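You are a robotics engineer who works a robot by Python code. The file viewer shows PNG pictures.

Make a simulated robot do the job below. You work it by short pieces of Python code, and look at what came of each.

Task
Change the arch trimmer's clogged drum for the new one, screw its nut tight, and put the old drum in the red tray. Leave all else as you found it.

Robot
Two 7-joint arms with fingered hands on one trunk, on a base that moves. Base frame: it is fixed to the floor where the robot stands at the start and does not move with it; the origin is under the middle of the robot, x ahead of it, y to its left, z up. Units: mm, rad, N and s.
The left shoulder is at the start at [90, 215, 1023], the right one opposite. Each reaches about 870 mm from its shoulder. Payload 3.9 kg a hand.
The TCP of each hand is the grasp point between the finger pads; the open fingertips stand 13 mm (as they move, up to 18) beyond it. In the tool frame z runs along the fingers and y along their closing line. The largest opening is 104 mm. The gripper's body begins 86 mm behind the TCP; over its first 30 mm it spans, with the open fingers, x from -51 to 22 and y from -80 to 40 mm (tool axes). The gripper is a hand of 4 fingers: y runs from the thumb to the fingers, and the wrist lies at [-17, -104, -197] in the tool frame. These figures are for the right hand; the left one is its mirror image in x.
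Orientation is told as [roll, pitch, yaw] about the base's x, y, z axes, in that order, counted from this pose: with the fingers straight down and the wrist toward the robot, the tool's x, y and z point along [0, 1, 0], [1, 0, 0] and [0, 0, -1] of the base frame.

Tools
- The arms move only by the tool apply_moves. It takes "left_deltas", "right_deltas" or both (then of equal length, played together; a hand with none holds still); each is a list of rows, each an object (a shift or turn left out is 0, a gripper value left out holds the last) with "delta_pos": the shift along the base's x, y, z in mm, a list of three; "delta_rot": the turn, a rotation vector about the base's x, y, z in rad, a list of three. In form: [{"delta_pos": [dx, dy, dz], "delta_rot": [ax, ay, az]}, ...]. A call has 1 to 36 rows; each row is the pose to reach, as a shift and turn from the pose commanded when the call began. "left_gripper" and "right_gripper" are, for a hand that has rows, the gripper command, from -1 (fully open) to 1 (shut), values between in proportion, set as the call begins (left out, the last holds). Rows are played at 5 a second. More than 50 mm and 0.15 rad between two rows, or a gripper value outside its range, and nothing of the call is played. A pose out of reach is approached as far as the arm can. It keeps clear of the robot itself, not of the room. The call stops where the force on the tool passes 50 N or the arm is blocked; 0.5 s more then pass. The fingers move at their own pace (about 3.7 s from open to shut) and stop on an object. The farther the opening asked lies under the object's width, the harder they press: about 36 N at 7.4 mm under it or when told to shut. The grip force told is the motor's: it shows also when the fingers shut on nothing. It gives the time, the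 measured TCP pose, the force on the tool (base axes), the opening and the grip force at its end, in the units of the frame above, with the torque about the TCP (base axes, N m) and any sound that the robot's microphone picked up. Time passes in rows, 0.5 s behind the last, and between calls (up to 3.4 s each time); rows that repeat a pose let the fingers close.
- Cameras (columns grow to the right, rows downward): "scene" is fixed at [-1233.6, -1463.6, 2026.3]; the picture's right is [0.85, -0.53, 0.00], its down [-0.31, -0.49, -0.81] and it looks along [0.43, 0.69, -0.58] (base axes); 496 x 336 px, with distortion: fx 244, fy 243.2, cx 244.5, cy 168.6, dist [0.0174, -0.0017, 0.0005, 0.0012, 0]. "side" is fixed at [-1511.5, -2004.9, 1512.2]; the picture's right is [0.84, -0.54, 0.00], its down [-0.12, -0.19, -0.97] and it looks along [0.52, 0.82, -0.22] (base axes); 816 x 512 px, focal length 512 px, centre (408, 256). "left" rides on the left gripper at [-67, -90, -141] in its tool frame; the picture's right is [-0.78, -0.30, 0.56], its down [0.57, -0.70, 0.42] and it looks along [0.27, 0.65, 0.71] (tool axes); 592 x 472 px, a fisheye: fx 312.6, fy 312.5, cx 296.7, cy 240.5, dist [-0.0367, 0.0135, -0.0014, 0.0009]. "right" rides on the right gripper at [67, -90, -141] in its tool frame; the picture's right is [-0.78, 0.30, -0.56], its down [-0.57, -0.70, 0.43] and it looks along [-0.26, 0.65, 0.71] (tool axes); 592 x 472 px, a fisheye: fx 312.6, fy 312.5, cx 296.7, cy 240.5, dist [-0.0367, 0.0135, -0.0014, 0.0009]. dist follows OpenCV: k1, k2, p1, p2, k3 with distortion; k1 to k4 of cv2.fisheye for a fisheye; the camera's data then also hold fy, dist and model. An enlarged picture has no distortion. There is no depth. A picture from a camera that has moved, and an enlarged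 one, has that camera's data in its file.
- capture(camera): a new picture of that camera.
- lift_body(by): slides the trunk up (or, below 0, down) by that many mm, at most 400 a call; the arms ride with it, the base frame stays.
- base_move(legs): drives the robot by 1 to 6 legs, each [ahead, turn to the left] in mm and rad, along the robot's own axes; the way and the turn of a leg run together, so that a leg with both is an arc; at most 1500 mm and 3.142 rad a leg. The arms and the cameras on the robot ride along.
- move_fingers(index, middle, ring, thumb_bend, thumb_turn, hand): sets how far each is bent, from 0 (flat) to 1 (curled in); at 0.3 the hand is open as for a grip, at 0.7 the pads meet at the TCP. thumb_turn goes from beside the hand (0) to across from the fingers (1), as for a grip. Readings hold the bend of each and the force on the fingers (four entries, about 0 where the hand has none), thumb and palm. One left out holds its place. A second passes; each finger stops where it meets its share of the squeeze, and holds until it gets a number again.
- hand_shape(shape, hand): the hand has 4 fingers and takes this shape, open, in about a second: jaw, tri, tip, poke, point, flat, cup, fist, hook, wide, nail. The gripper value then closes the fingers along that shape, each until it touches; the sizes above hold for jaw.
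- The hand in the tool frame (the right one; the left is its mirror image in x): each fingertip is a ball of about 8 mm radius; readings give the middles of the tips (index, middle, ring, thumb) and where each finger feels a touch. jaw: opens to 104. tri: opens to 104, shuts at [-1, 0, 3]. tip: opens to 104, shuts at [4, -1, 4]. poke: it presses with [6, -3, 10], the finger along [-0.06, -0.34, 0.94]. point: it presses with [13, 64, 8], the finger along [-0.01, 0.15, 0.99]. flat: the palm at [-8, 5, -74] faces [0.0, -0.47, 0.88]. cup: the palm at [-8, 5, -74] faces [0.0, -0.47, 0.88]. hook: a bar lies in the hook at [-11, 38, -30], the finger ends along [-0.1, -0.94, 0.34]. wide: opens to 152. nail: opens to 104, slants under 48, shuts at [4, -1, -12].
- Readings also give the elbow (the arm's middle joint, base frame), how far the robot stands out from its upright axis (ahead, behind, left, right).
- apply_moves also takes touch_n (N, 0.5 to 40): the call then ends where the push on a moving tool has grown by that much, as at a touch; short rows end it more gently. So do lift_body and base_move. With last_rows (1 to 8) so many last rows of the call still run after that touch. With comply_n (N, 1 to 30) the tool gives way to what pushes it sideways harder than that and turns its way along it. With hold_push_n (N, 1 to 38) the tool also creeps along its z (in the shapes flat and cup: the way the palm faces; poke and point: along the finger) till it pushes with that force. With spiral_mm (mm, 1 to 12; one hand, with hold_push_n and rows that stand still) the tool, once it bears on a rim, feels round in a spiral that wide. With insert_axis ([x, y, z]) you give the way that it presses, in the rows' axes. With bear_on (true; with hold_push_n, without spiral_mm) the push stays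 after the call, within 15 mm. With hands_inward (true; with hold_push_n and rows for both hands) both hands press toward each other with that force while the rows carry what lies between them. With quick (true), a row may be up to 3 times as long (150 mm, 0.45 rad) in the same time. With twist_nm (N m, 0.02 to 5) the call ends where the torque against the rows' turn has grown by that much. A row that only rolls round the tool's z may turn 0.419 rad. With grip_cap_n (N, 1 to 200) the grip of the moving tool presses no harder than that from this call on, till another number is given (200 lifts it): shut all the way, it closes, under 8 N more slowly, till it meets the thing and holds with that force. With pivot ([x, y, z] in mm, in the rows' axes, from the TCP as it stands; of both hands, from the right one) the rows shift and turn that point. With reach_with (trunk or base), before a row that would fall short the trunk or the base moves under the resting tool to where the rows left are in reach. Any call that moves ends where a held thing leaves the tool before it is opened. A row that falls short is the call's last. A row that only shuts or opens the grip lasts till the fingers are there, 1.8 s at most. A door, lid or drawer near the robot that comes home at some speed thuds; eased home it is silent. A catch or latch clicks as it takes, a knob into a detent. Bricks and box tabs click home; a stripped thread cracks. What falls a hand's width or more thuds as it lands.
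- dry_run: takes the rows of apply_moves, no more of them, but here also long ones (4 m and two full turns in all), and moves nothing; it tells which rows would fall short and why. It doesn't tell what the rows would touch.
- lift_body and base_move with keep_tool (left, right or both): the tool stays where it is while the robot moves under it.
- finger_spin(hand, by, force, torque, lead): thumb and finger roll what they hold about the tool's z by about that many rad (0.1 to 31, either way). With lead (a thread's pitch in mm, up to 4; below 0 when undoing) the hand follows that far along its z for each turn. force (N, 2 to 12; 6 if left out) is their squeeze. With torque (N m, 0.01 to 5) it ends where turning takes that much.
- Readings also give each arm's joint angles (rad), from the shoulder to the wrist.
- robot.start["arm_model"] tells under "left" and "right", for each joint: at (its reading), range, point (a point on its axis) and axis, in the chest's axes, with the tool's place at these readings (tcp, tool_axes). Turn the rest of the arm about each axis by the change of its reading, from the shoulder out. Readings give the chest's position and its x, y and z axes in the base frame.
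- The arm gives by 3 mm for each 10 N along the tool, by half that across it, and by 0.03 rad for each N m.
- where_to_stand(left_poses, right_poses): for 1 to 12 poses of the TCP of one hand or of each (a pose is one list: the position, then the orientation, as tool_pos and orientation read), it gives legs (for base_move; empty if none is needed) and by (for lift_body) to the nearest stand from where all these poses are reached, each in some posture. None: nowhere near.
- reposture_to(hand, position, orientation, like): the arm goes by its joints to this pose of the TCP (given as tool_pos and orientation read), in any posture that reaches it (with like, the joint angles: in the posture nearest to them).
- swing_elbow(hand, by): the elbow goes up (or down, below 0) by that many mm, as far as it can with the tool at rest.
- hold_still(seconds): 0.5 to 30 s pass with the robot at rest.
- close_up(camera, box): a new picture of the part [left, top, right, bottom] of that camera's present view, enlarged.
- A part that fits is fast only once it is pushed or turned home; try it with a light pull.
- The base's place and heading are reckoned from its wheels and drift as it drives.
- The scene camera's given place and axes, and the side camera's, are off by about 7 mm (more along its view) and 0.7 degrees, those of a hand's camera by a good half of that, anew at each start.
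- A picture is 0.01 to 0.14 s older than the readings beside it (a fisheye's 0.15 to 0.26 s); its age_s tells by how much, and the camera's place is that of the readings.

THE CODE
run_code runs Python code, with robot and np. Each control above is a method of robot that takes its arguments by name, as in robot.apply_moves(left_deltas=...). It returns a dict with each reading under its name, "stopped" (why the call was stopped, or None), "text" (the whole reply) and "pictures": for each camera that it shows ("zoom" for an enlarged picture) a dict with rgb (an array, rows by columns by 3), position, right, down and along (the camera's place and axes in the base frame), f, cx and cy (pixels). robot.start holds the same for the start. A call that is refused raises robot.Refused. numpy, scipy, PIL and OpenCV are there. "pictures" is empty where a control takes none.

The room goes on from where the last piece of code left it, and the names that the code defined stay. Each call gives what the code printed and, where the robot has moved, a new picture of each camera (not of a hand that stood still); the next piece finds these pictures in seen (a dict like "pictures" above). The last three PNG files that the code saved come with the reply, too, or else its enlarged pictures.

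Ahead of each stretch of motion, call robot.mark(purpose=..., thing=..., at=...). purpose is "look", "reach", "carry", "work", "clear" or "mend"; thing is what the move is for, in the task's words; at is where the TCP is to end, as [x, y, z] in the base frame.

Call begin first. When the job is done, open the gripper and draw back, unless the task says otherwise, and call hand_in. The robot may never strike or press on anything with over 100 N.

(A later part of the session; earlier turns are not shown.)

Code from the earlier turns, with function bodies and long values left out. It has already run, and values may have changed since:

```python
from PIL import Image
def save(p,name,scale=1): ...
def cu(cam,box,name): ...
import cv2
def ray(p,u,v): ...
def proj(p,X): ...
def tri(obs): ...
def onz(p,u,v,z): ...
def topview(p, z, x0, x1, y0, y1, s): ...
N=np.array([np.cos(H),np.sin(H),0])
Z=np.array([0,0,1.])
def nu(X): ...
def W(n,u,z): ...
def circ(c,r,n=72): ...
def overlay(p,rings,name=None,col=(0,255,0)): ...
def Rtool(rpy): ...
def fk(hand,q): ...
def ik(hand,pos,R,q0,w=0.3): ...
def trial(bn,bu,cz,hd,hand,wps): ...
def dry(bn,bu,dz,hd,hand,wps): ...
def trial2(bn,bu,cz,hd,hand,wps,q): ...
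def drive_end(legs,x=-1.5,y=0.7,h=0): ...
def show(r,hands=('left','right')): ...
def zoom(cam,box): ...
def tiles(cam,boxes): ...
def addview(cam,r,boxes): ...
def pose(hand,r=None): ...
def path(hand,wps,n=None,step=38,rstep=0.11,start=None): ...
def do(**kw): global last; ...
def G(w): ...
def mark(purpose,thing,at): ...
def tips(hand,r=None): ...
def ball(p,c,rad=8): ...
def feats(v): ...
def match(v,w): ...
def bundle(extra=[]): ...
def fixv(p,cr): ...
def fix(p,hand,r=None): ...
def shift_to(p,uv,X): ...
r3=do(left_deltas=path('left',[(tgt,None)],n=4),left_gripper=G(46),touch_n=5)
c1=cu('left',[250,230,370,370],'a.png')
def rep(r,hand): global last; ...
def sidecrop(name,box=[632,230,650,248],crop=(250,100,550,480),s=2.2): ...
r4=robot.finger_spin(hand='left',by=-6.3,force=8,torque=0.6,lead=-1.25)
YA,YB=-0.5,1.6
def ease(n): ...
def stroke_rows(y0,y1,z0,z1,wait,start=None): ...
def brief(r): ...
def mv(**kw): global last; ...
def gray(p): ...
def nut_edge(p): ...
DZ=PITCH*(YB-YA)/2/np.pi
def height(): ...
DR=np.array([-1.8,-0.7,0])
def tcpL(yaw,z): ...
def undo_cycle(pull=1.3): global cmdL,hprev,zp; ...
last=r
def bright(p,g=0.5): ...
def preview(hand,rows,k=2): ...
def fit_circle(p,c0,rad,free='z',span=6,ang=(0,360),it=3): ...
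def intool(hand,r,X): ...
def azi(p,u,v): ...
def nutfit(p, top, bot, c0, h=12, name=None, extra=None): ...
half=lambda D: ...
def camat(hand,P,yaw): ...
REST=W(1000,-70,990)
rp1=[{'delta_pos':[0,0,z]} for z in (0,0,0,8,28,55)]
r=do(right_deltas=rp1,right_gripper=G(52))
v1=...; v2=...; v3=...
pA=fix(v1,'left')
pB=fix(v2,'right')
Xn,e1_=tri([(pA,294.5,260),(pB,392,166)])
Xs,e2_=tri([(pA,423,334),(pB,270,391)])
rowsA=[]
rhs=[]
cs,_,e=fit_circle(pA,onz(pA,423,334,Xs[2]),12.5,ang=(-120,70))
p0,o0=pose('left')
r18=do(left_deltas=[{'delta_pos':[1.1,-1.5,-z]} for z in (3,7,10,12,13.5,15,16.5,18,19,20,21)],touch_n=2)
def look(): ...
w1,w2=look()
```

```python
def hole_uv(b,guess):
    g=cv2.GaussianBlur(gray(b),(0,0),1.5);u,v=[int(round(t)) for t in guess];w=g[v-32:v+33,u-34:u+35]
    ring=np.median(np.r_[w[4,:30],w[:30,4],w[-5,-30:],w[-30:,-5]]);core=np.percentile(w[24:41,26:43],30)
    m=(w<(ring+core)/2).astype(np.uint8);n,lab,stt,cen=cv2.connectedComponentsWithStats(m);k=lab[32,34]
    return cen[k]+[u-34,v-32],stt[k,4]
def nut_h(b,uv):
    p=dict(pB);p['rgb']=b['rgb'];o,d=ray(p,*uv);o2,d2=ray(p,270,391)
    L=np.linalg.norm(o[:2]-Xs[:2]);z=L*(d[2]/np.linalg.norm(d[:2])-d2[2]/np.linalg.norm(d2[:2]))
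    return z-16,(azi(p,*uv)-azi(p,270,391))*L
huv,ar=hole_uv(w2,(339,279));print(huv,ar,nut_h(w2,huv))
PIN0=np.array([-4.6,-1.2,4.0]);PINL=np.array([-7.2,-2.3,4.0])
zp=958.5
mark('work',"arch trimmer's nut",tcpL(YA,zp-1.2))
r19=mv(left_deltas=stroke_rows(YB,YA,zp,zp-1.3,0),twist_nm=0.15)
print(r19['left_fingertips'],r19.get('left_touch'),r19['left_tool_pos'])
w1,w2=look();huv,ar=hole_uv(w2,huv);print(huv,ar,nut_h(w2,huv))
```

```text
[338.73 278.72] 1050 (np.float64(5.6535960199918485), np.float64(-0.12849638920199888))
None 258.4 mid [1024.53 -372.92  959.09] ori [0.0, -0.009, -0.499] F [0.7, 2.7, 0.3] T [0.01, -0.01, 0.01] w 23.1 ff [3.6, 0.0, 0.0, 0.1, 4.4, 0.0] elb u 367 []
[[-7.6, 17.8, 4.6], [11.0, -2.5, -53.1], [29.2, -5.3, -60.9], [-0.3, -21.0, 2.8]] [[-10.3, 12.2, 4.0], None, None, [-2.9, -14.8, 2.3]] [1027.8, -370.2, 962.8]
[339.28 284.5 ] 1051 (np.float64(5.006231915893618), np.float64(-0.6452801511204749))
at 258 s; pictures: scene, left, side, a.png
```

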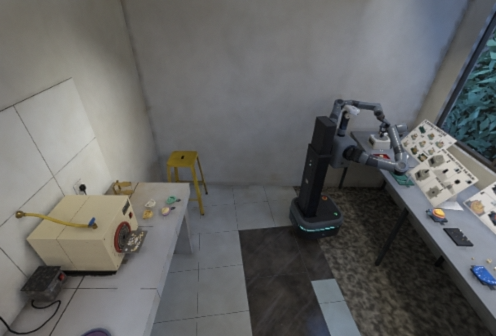

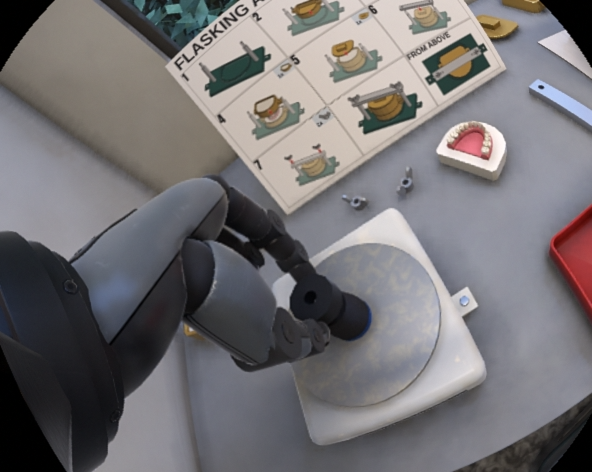

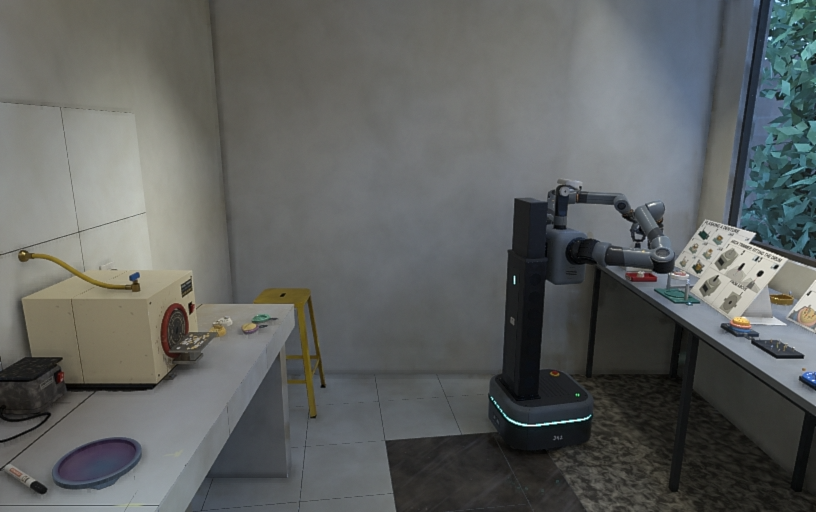

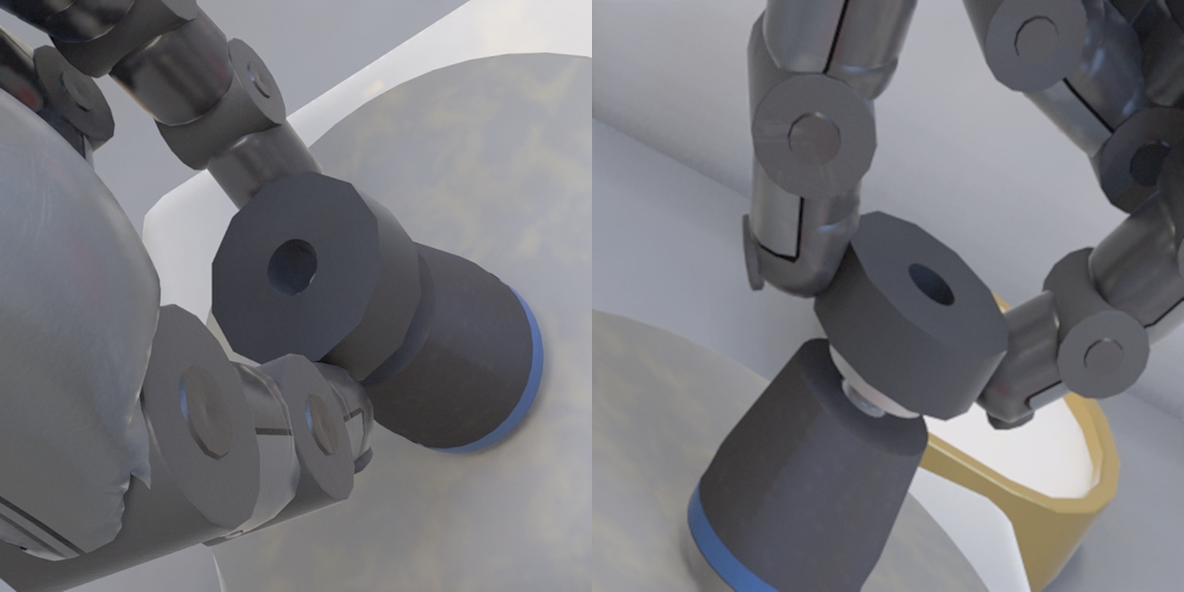

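```python
PINL=np.array([-4.0,-1.6,4.0]);AX=np.array([1022.0,-375.3])
p0,o0=pose('left');zp=p0[2]-4+0.9
cmdL=(p0+[0,-0.4,0],np.array([0,-0.003,YA]))
hprev=5.0
def do_cycle(push=0.6,cap=8,tw=0.12,y1=YA):
    global zp,cmdL,hprev,huv
    r=mv(left_deltas=stroke_rows(cmdL[1][2],YB,zp,zp,2,start=cmdL),left_gripper=G(39))
    if r['stopped']: return False
    r=mv(left_deltas=stroke_rows(YB,y1,zp,zp-DZ-push,3),left_gripper=1,grip_cap_n=cap,twist_nm=tw);zp-=DZ
    cmdL=(tcpL(y1,zp-push),np.array([0,0,y1]))
    b=zoom('right',[248,44,308,104])
    try:
        huv,ar=hole_uv(b,huv+[-1,2]);h,lat=nut_h(b,huv)
    except Exception as e: print(e);return False
    print('   gap %.2f lat %.2f area %d'%(h,lat,ar),r.get('left_touch'))
    dh=hprev-h;hprev=h
    return r['stopped'] is None and np.linalg.norm(r['left_force'])<10 and r['left_grip_width']>17
mark('work',"arch trimmer's nut",tcpL(YA,zp-3*DZ))
for i in range(3):
    if not do_cycle(): break
w1,w2=look()
```

```text
None 263.2 mid [1020.56 -376.1   959.02] ori [-0.003, 0.002, 1.605] F [-0.5, 0.8, -0.8] T [0.05, -0.04, 0.04] w 37.9 ff [0.0, 0.1, 0.0, 0.0, 0.0, 0.1] elb u 218 []
None 268.4 mid [1021.7  -375.13  958.14] ori [0.001, -0.003, -0.497] F [1.9, 0.5, 0.3] T [-0.02, -0.04, 0.05] w 25.7 ff [7.0, 0.1, 0.1, 0.0, 5.7, 0.1] elb u 363 []
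   gap 4.99 lat -0.01 area 1058 [[-7.3, 12.3, 4.0], None, None, [-0.4, -14.8, 2.0]]
None 273.3 mid [1019.27 -375.83  960.9 ] ori [0.001, 0.003, 1.602] F [-0.1, 0.4, -0.2] T [0.01, -0.05, 0.03] w 40.1 ff [0.0, 0.0, 0.0, 0.0, 0.1, 0.0] elb u 217 []
None 278.3 mid [1022.23 -375.39  959.54] ori [0.005, 0.003, -0.494] F [0.4, 0.5, 0.5] T [-0.02, 0.0, 0.05] w 26.1 ff [7.4, 0.1, 0.1, 0.1, 6.5, 0.0] elb u 366 []
   gap 4.32 lat -0.26 area 1051 [[-7.8, 12.5, 4.0], None, None, [0.1, -15.8, 1.9]]
None 283.2 mid [1019.49 -376.13  959.91] ori [0.001, 0.007, 1.605] F [0.3, 0.7, 0.4] T [0.02, -0.04, -0.03] w 39.2 ff [0.0, 0.1, 0.0, 0.0, 0.1, 0.0] elb u 216 []
None 288.3 mid [1021.11 -376.72  959.35] ori [-0.001, 0.0, -0.501] F [-1.1, 0.7, -0.5] T [0.01, 0.02, 0.04] w 24.9 ff [2.6, 0.0, 0.0, 0.0, 3.5, 0.1] elb u 367 []
   gap 3.89 lat -0.35 area 1073 [[-5.9, 12.5, 3.8], None, None, [-2.8, -16.5, 3.0]]
at 288 s; pictures: scene, side, a.png
```

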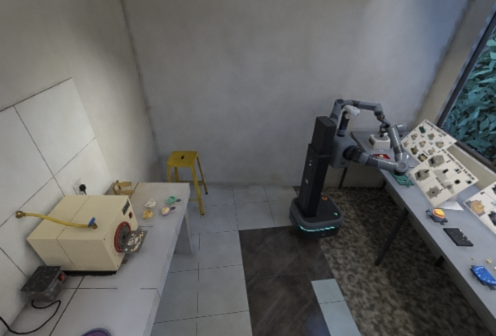

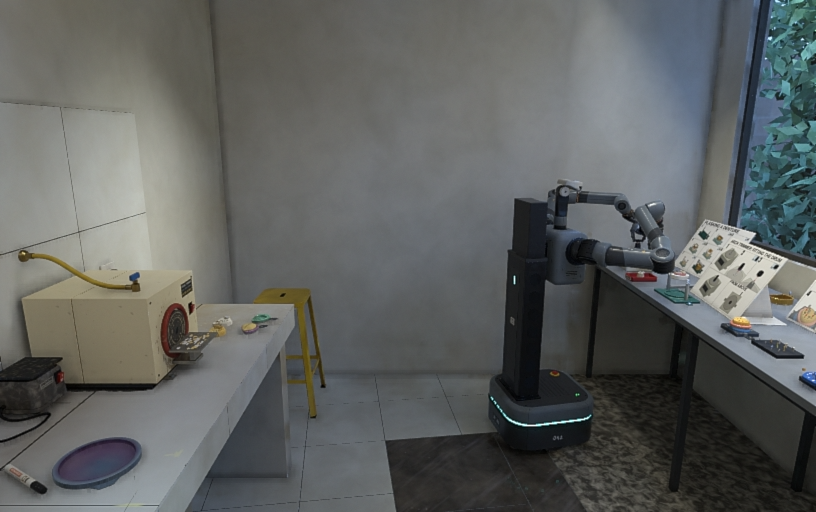

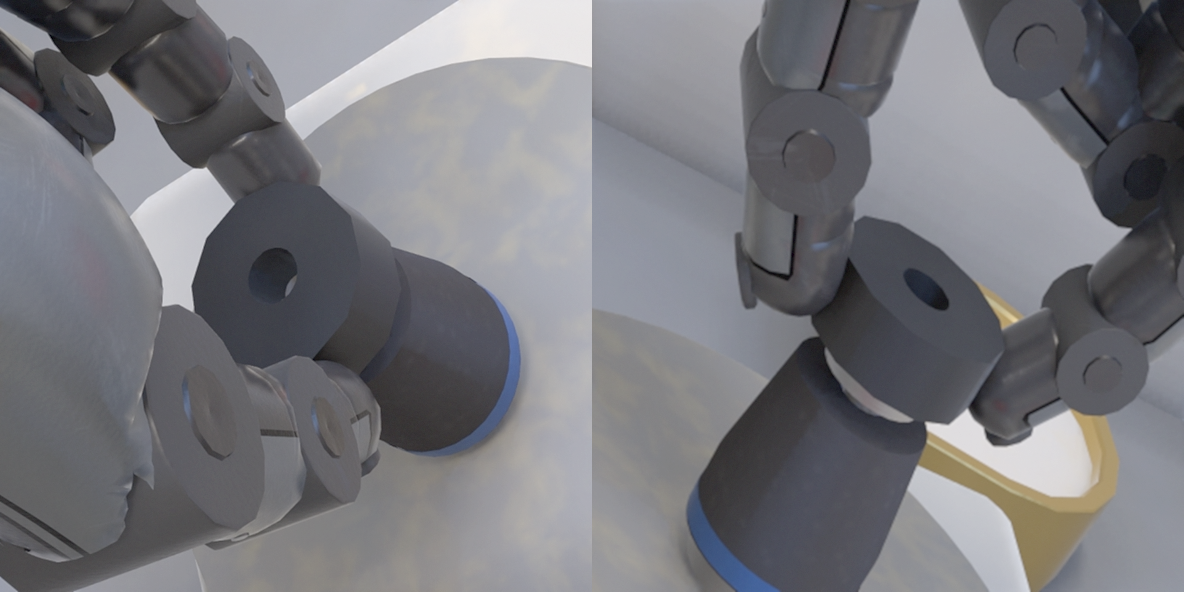

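```python
mark('work',"arch trimmer's nut",tcpL(YA,zp-8*DZ))
for i in range(8):
    if not do_cycle(push=0.2) or hprev<0.75: break
w1,w2=look()
```

```text
None 293.0 mid [1020.55 -375.98  957.74] ori [0.002, 0.004, 1.599] F [1.0, -1.2, 0.5] T [0.0, -0.01, 0.02] w 39.2 ff [0.0, 0.0, 0.0, 0.0, 0.0, 0.0] elb u 214 []
None 298.7 mid [1021.46 -373.9   956.93] ori [0.006, 0.0, -0.497] F [0.6, 0.0, 0.1] T [-0.02, -0.01, 0.04] w 21.7 ff [8.2, 0.1, 0.1, 0.1, 7.5, 0.1] elb u 367 []
   gap 3.68 lat -0.11 area 1064 [[-7.6, 11.9, 3.6], None, None, [-0.1, -14.5, 2.6]]
None 303.8 mid [1018.75 -375.58  957.27] ori [-0.002, 0.007, 1.606] F [0.3, -0.1, 0.5] T [0.0, 0.02, -0.01] w 37.9 ff [0.1, 0.1, 0.0, 0.1, 0.0, 0.0] elb u 215 []
None 308.7 mid [1023.77 -374.61  957.63] ori [0.006, -0.002, -0.496] F [3.0, 3.4, 0.5] T [0.01, 0.03, -0.01] w 21.8 ff [8.6, 0.0, 0.1, 0.1, 7.4, 0.0] elb u 363 []
   gap 2.97 lat -0.57 area 1049 [[-9.1, 13.1, 4.6], None, None, [-3.5, -15.8, 3.2]]
None 314.2 mid [1017.61 -374.9   956.9 ] ori [0.001, 0.005, 1.602] F [0.4, -0.2, -0.7] T [-0.01, 0.01, -0.03] w 36.7 ff [0.0, 0.1, 0.0, 0.0, 0.0, 0.1] elb u 215 []
None 319.0 mid [1023.42 -373.15  957.68] ori [0.006, 0.002, -0.499] F [2.5, 3.1, 0.5] T [-0.01, -0.04, 0.01] w 22.7 ff [7.0, 0.1, 0.1, 0.0, 6.8, 0.0] elb u 366 []
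   gap 2.72 lat -0.19 area 1047 [[-6.7, 12.8, 4.4], None, None, [-1.0, -14.8, 3.5]]
None 324.6 mid [1020.97 -374.94  956.26] ori [-0.001, 0.004, 1.597] F [-0.8, -0.3, -0.1] T [-0.01, -0.02, 0.02] w 39.1 ff [0.1, 0.1, 0.0, 0.1, 0.0, 0.0] elb u 218 []
None 329.7 mid [1021.88 -374.36  955.1 ] ori [0.0, 0.0, -0.502] F [2.4, 0.7, 1.3] T [0.03, 0.02, 0.04] w 21.1 ff [8.2, 0.1, 0.1, 0.1, 8.2, 0.0] elb u 368 []
   gap 2.27 lat -0.41 area 1057 [[-8.6, 11.4, 3.8], None, None, [0.7, -14.3, 3.1]]
None 334.8 mid [1020.27 -376.56  956.59] ori [0.002, 0.002, 1.602] F [0.1, -0.2, -0.3] T [0.05, 0.0, -0.04] w 36.1 ff [0.0, 0.0, 0.0, 0.1, 0.0, 0.0] elb u 217 []
None 339.6 mid [1022.32 -374.22  956.1 ] ori [0.003, 0.004, -0.499] F [2.7, 1.2, -0.2] T [-0.03, -0.02, 0.05] w 22.0 ff [8.4, 0.0, 0.0, 0.0, 7.3, 0.0] elb u 368 []
   gap 1.80 lat -0.33 area 1051 [[-9.1, 13.3, 5.3], None, None, [-1.1, -15.0, 3.2]]
None 344.4 mid [1020.88 -375.2   957.12] ori [-0.004, 0.008, 1.6] F [0.1, -0.1, 0.2] T [0.02, -0.02, -0.03] w 39.8 ff [0.1, 0.1, 0.0, 0.0, 0.0, 0.1] elb u 217 []
None 350.0 mid [1021.07 -376.06  956.23] ori [0.005, 0.001, -0.5] F [1.8, 1.0, 0.8] T [0.0, -0.01, 0.05] w 26.5 ff [6.3, 0.0, 0.1, 0.1, 5.9, 0.0] elb u 367 []
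   gap 1.53 lat -0.24 area 1046 [[-7.5, 12.5, 3.6], None, None, [-2.1, -14.5, 2.4]]
None 354.9 mid [1019.66 -374.74  957.24] ori [0.002, 0.005, 1.601] F [-0.2, 0.0, 1.2] T [-0.02, 0.0, 0.02] w 38.1 ff [0.1, 0.0, 0.0, 0.1, 0.0, 0.1] elb u 217 []
None 359.9 mid [1021.77 -375.59  955.75] ori [0.002, 0.002, -0.499] F [2.2, 2.4, -0.7] T [0.0, -0.03, 0.09] w 21.6 ff [8.1, 0.1, 0.0, 0.1, 8.3, 0.0] elb u 364 []
   gap 1.10 lat -0.31 area 1048 [[-7.5, 12.8, 4.5], None, None, [-0.1, -13.6, 2.5]]
None 364.9 mid [1021.11 -376.01  955.51] ori [-0.003, 0.001, 1.604] F [0.1, 0.2, 0.1] T [-0.02, 0.03, 0.02] w 38.6 ff [0.1, 0.0, 0.0, 0.1, 0.1, 0.0] elb u 216 []
None 369.7 mid [1023.14 -375.96  956.12] ori [0.005, -0.007, -0.502] F [2.4, 4.6, 0.7] T [0.05, 0.0, 0.03] w 22.3 ff [8.9, 0.0, 0.0, 0.0, 8.0, 0.1] elb u 367 []
   gap 0.42 lat -0.92 area 1066 [[-8.4, 13.0, 3.7], None, None, [-3.2, -15.2, 3.8]]
at 370 s; pictures: scene, side, a.png
```

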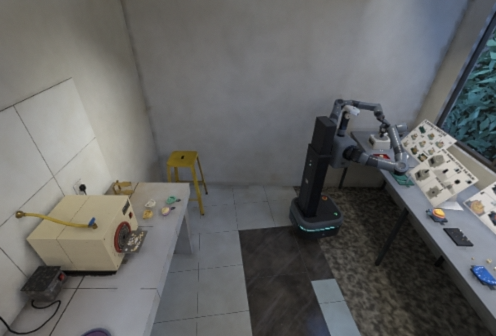

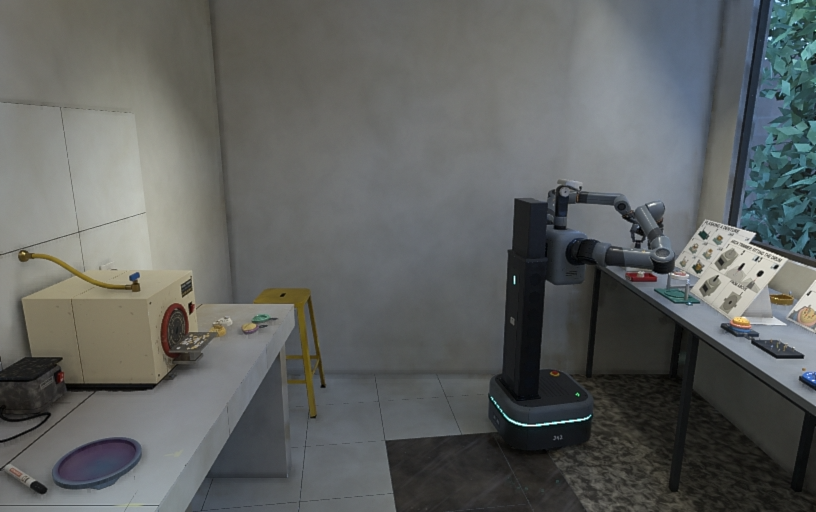

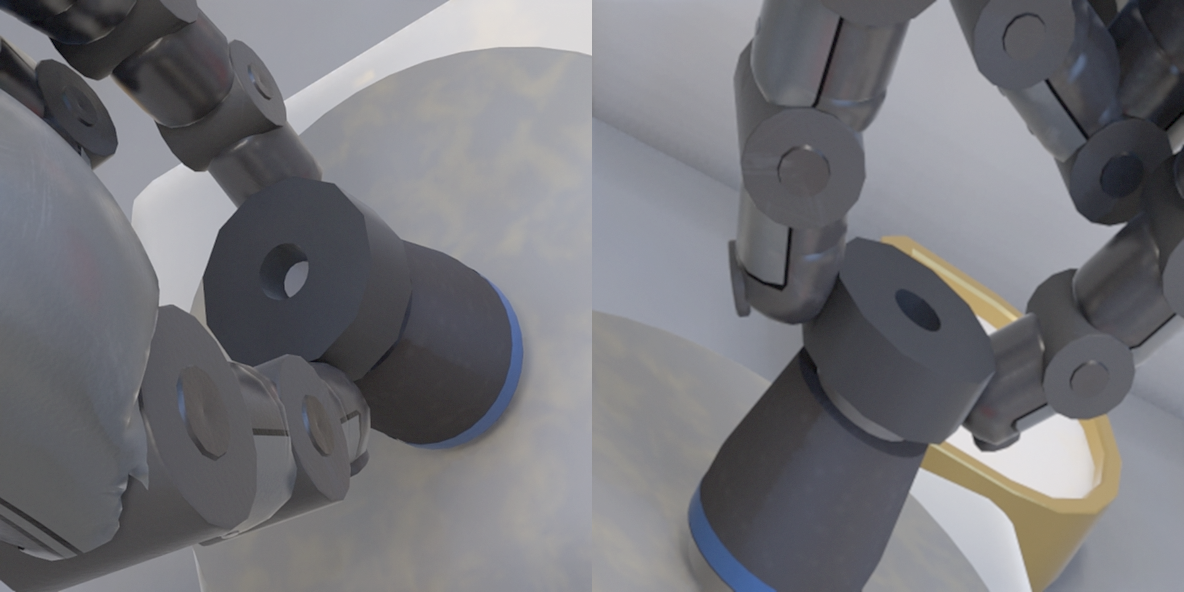

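```python
AX=AX+[0.5,0.7];DR=DR-[0.5,0.7,0]
mark('work',"arch trimmer's nut",tcpL(YA,zp-DZ))
for i in range(3):
    if not do_cycle(push=0.2,cap=16,tw=0.17): break
print(last['text'])
w1,w2=look()
```

```text
None 375.6 mid [1018.53 -375.37  956.06] ori [-0.001, 0.005, 1.602] F [-0.3, 0.0, -0.4] T [-0.02, -0.02, 0.0] w 38.3 ff [0.1, 0.0, 0.1, 0.1, 0.0, 0.0] elb u 218 []
stopped in row 12 (left hand): the torque grew by the amount asked; the commanded pose is now the measured one 379.5 mid [1021.37 -373.57  954.3 ] ori [0.0, -0.001, 0.54] F [0.8, 1.9, -0.4] T [0.02, 0.0, 0.19] w 19.8 ff [16.1, 0.1, 0.0, 0.0, 14.6, 0.0] elb u 290 []
   gap 1.89 lat -2.12 area 2691 [[-7.1, 11.9, 5.2], None, None, [-2.5, -16.6, 2.3]]
time: 379.5
left_tool_pos: [1021.3, -368.6, 958.2]
left_orientation: [0.0, -0.001, 0.54]
left_force: [0.8, 1.9, -0.4]
left_wrist_torque: [0.02, 0.0, 0.19]
left_grip_width: 19.8
left_finger_force: 15.9
left_shape: tip
left_bend: [0.63, 1.0, 1.0, 0.6, 1.0]
left_finger forces: [16.1, 0.1, 0.0, 0.0, 14.6, 0.0]
left_fingertips: [[-8.2, 16.1, 4.5], [11.1, -1.7, -58.2], [29.9, -4.7, -64.1], [-0.4, -21.1, 3.3]]
left_touch: [[-7.1, 11.9, 5.2], -, -, [-2.5, -16.6, 2.3]]
left_joint angles: [2.248, 1.002, -2.059, 1.426, -1.482, 1.438, -1.562]
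left_elbow: [749.9, -119.1, 1213.0]
right_tool_pos: [816.2, -581.1, 988.6]
right_orientation: [-0.001, -0.001, 0.403]
right_force: [1.2, -0.3, 0.0]
right_wrist_torque: [0.03, -0.01, -0.02]
right_grip_width: 51.6
right_finger_force: 0.0
right_shape: tri
right_bend: [0.5, 0.5, 0.95, 0.5, 1.0]
right_finger forces: [0.0, 0.0, 0.1, 0.0, 0.0, 0.0]
right_fingertips: [[9.6, 33.6, 4.1], [-10.9, 34.1, 3.5], [-29.8, -6.6, -53.7], [-0.2, -34.9, 2.5]]
right_joint angles: [1.143, 1.122, -0.524, 2.201, 1.511, -1.475, 0.531]
right_elbow: [492.1, -835.7, 1007.4]
left joints allow a turn about the tool's z of: [1.222, -1.222]
trunk travel left (down, up): [-450.0, 490.0]
robot x, y, heading: [374.7, -333.1, -0.357]
stands out: [663.0, 244.0, 413.0, 505.0]
chest position: [373.2, -333.0, 996.6]
chest axes: [[0.938, -0.3467, 0.0], [0.3467, 0.938, -0.0004], [0.0002, 0.0004, 1.0]]
stopped in row 12 (left hand): the torque grew by the amount asked; the commanded pose is now the measured one
at 379 s; pictures: scene, left, side, a.png
```

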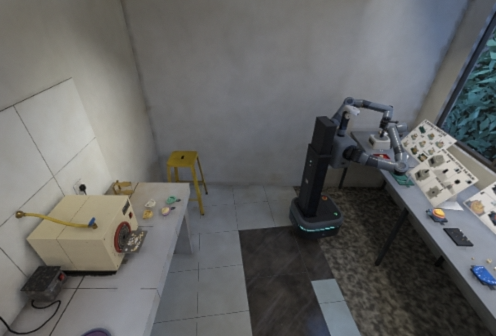

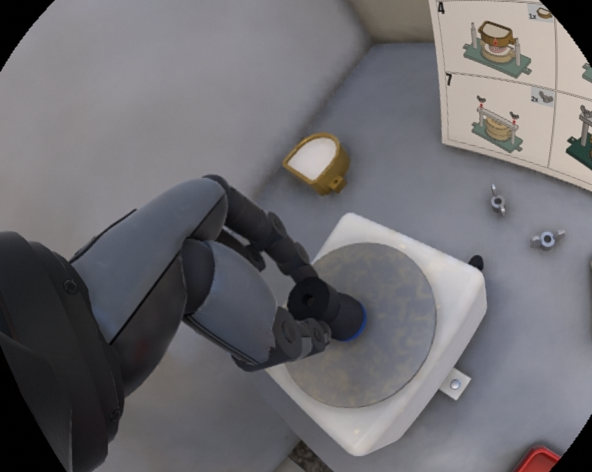

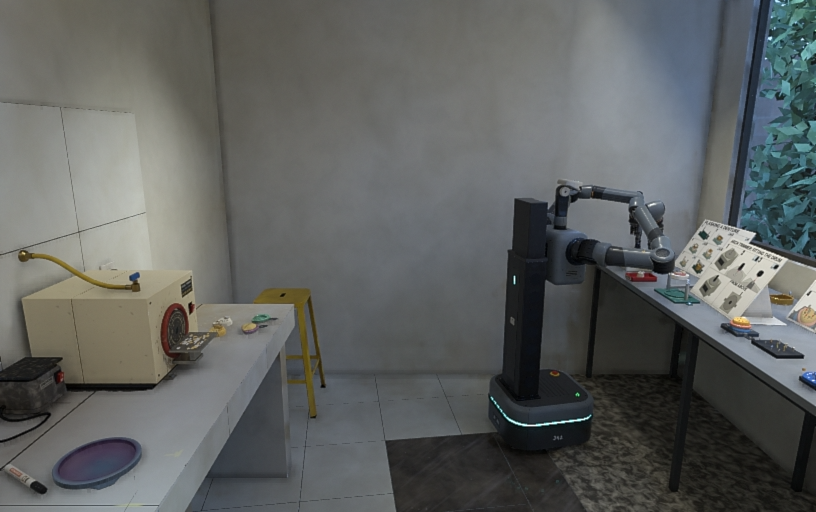

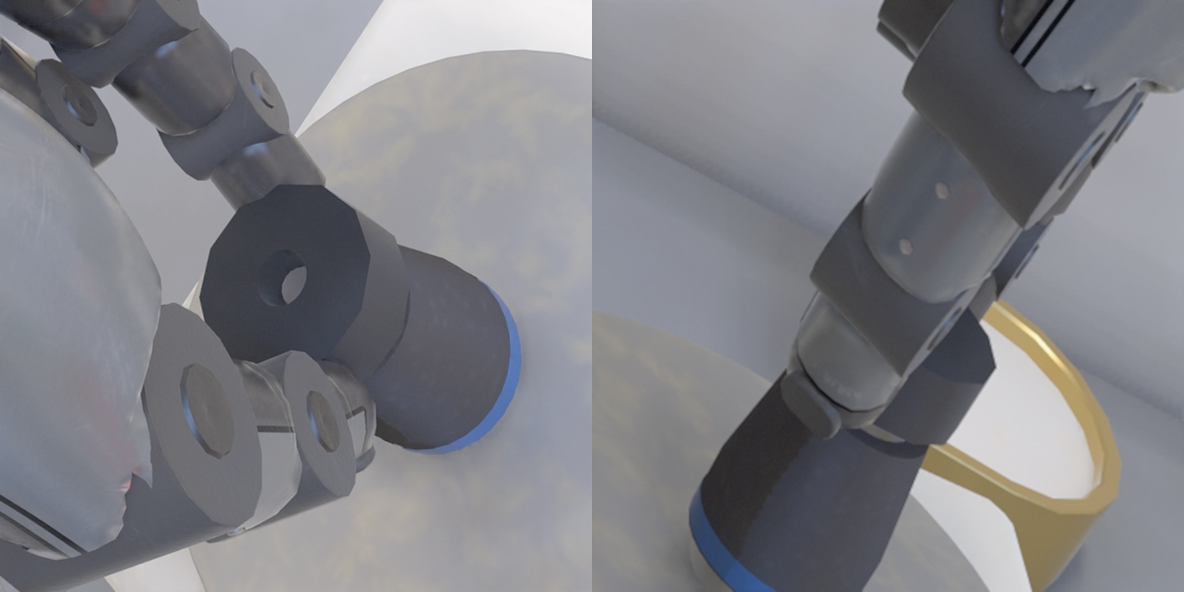

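```python
wA=w1;rA=last
p0,o0=pose('left');piv=[float(v) for v in Rtool(o0)@np.array([-4.6,-2.4,4])]
mark('work',"arch trimmer's nut",p0)
r20=do(left_deltas=[{'delta_rot':[0,0,-0.04*max(i,0)]} for i in range(-1,16)],pivot=piv,left_gripper=1,grip_cap_n=30,twist_nm=0.3)
print(r20['left_fingertips'],r20.get('left_touch'),r20['left_finger_force'])
w1,w2=look()
Image.fromarray(np.hstack([bright(p,0.5)[140:440,160:460] for p in (c1,wA,w1)])).resize((1800,600),Image.BICUBIC).save('b.png')
```

```text
stopped: stopped in row 16 (left hand): the torque grew by the amount asked; the commanded pose is now the measured one | t 385.2
left pos [1023.4, -370.9, 959.9] ori [0.0, -0.001, 0.044] F [-1.0, 0.7, -0.5] T [0.03, -0.05, 0.43] w 17.0 ff [29.3, 0.1, 0.0, 0.0, 30.1, 0.0]
  > left joints allow a turn about the tool's z of: [0.698, -1.745]
  > stopped in row 16 (left hand): the torque grew by the amount asked; the commanded pose is now the measured one
[[-8.2, 16.1, 4.5], [11.1, -1.7, -58.2], [29.9, -4.7, -64.1], [-1.0, -20.3, 2.9]] [[-7.7, 12.5, 5.6], None, None, [-0.4, -14.8, 3.5]] 30.2
at 385 s; pictures: scene, left, side, a.png, b.png
```

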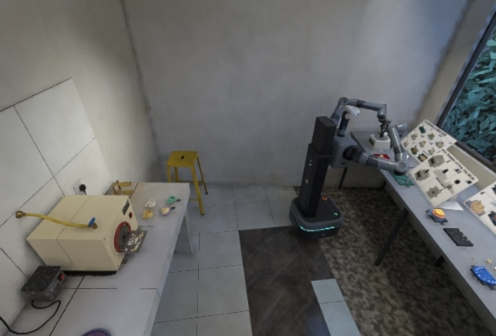

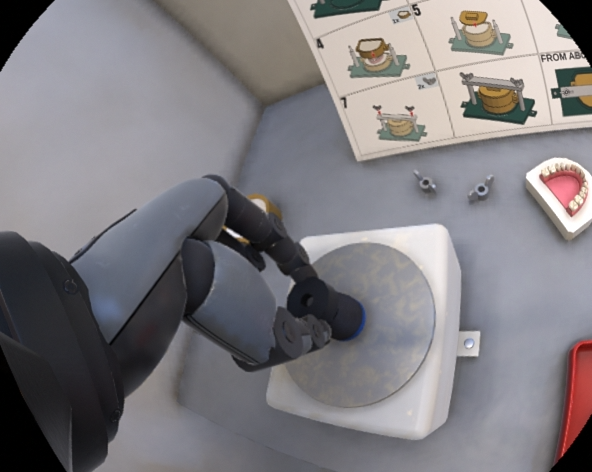

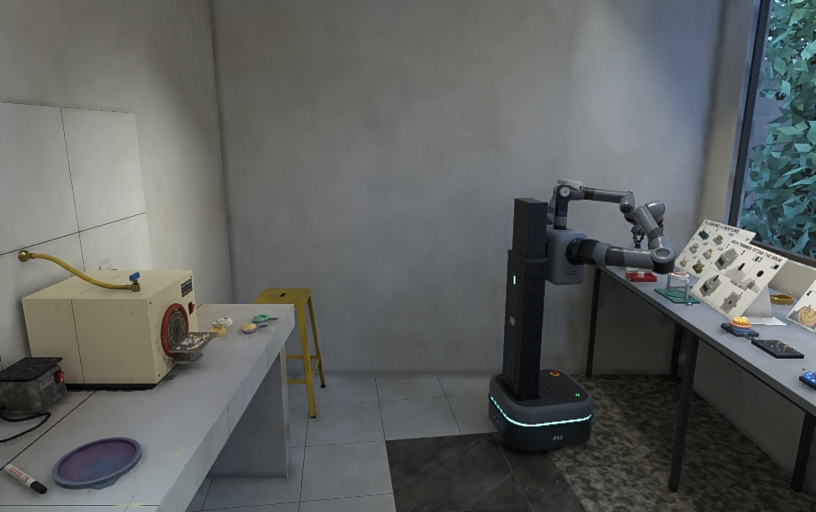

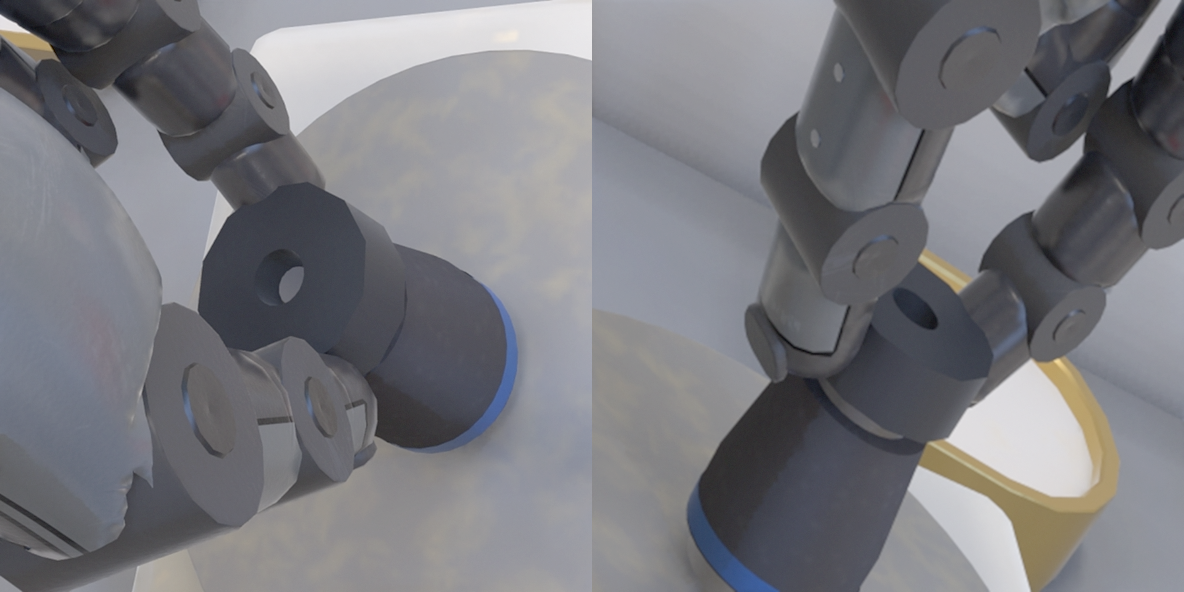

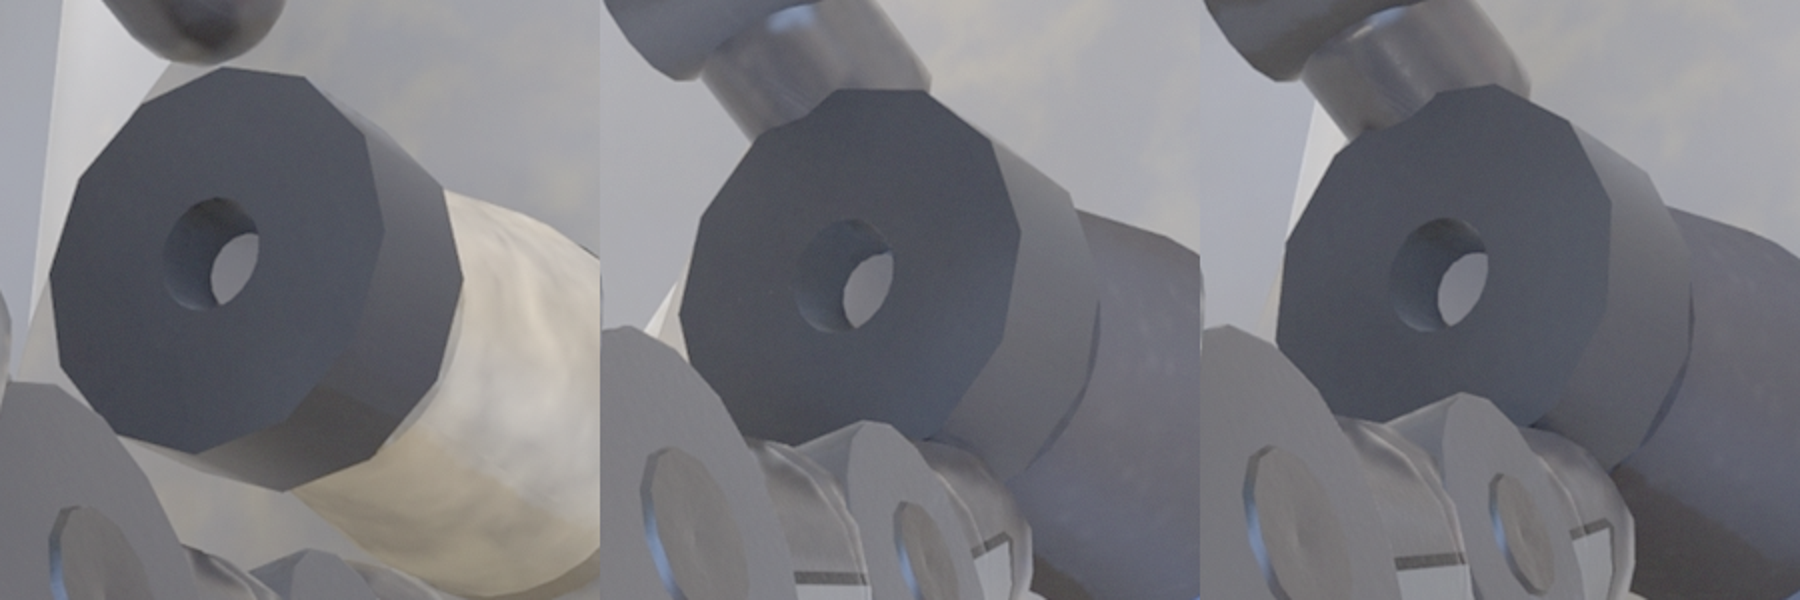

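```python
def cv_(pts,k): return [((u-600*k+.5)/2-.5+160,(v+.5)/2-.5+140) for u,v in pts]
for p,rr,pts,cen,k in [(c1,r3,[(221,67),(304,77),(365,137),(50,273),(79,180),(60,364)],(211,253),0),(wA,rA,[(836,89),(925,91),(991,139),(1020,233),(679,314),(701,218)],(845,276),1),(w1,r20,[(1492,84),(1568,119),(1611,203),(1286,243),(1335,155),(1276,337)],(1439,275),2)]:
    pf=fix(p,'left',rr);c=onz(pf,*cv_([cen],k)[0],959.5);Q=np.array([onz(pf,*u,959.5) for u in cv_(pts,k)])-c
    a=np.arctan2(Q[:,1],Q[:,0]);print(np.degrees(np.angle(np.exp(12j*a).mean())/12)%30,np.degrees(pose('left',rr)[1][2]),np.linalg.norm(Q,axis=1).mean())
print(r4['text'][-400:])
```

```text
27.38825302192266 -5.672282171795151 15.001955529255605
10.173846582069405 30.939720937064457 15.110903372095812
20.00234283406576 2.521014298575622 14.98296182315026
ght_joint angles: [0.916, 2.087, -0.281, 1.951, 1.986, -1.398, 0.468]
right_elbow: [264.0, -799.1, 1143.4]
trunk travel left (down, up): [-452.0, 488.0]
robot x, y, heading: [374.6, -333.2, -0.357]
stands out: [675.0, 244.0, 376.0, 554.0]
chest position: [372.2, -333.1, 999.7]
chest axes: [[0.938, -0.3466, -0.0001], [0.3466, 0.938, 0.0001], [0.0001, -0.0001, 1.0]]
fingers rolled: -6.301
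strokes: 9
at 385 s; pictures: none, as the robot has not moved
```

```python
p0,o0=pose('left');piv=[float(v) for v in Rtool(o0)@np.array([-4.4,-2.2,4])]
mark('work',"arch trimmer's nut",p0)
wB=w1
r21=do(left_deltas=[{'delta_rot':[0,0,-0.035*i]} for i in range(1,10)],pivot=piv,twist_nm=0.15)
print(r21['left_fingertips'],r21.get('left_touch'),r21['left_finger_force'])
w1,w2=look()
Image.fromarray(np.hstack([bright(p,0.5)[140:440,160:460] for p in (c1,wB,w1)])).resize((1800,600),Image.BICUBIC).save('b.png')
```

```text
stopped: stopped in row 7 (left hand): the torque grew by the amount asked; the commanded pose is now the measured one | t 388.0
left pos [1023.5, -372.5, 958.0] ori [0.004, -0.004, -0.128] F [-1.6, -1.4, 0.0] T [0.05, -0.05, 0.55] w 17.0 ff [30.5, 0.0, 0.0, 0.0, 31.6, 0.1]
  > left joints allow a turn about the tool's z of: [0.524, -1.92]
  > stopped in row 7 (left hand): the torque grew by the amount asked; the commanded pose is now the measured one
[[-8.2, 16.1, 4.5], [11.1, -1.7, -58.2], [29.9, -4.7, -64.1], [-0.2, -21.4, 2.8]] [[-7.7, 11.3, 5.9], None, None, [-0.4, -14.6, 3.0]] 29.8
at 388 s; pictures: scene, left, side, a.png, b.png
```

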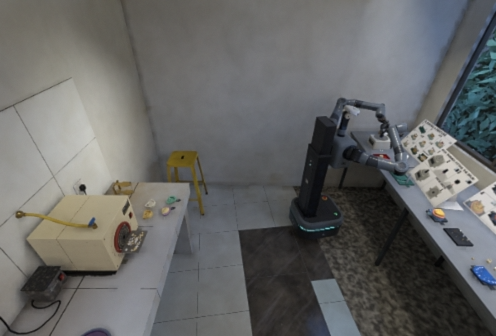

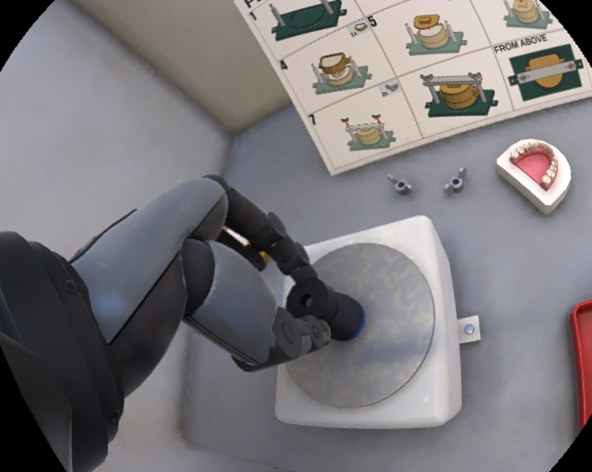

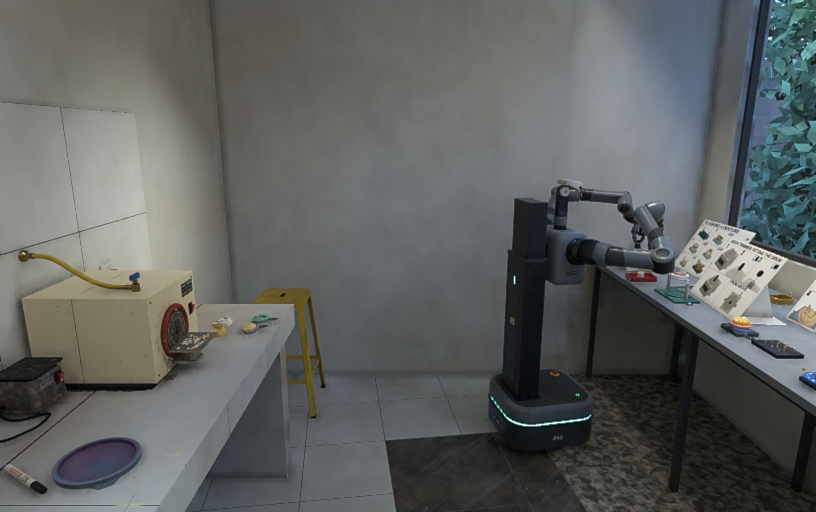

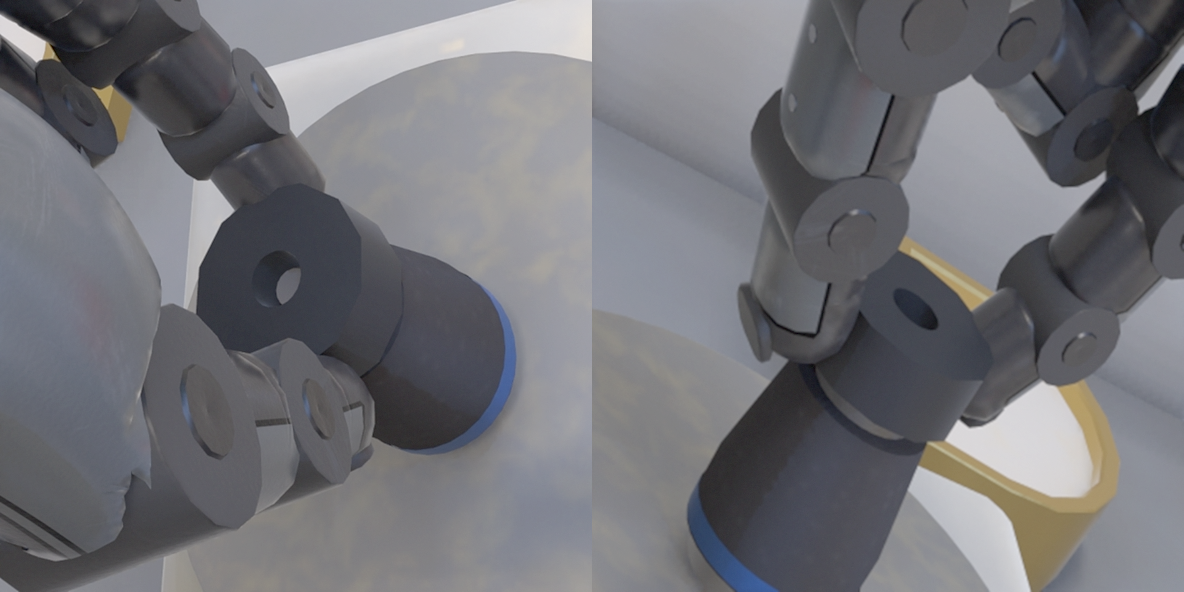

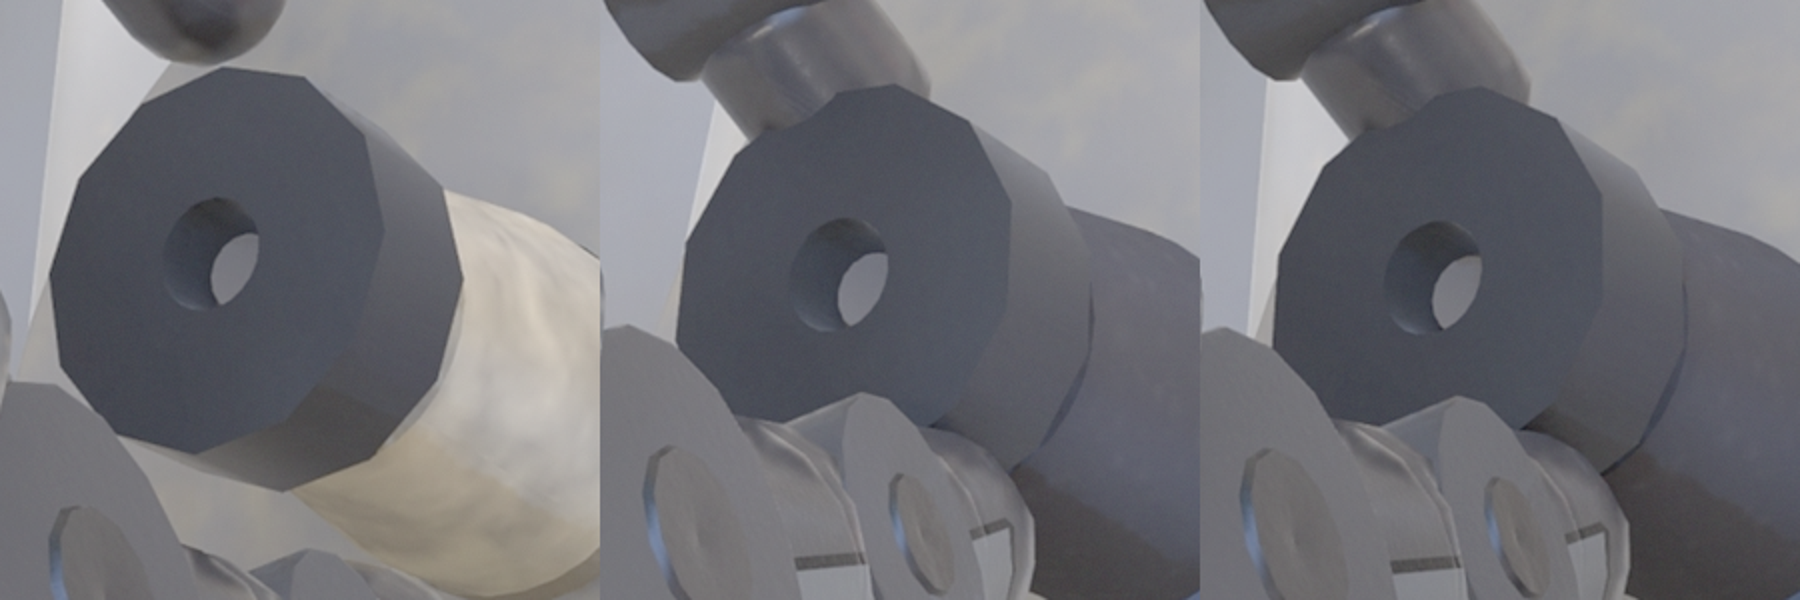

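```python
p0,o0=pose('left');END=p0+100*Z-45*N
mark('clear',"arch trimmer's nut",END)
r22=do(left_deltas=[{'delta_pos':[0,0,0]}]*4+path('left',[(p0+40*Z,None),(END,None)],n=7),left_gripper=G(80))
x1=cu('right',[235,55,305,125],'a.png');Image.fromarray(bright(x1,0.6)).save('a.png')
x2=cu('right',[120,225,270,345],'b.png')
x3=cu('scene',[360,115,440,215],'c.png')
```

```text
stopped: None | t 391.9
left pos [985.6, -346.8, 1059.2] ori [0.004, -0.006, -0.146] F [-0.5, -0.6, 0.0] T [0.02, 0.0, 0.01] w 80.4 ff [0.1, 0.1, 0.0, 0.1, 0.2, 0.1]
  > left joints allow a turn about the tool's z of: [0.524, -1.745]
at 392 s; pictures: scene, left, side, a.png, b.png, c.png
```

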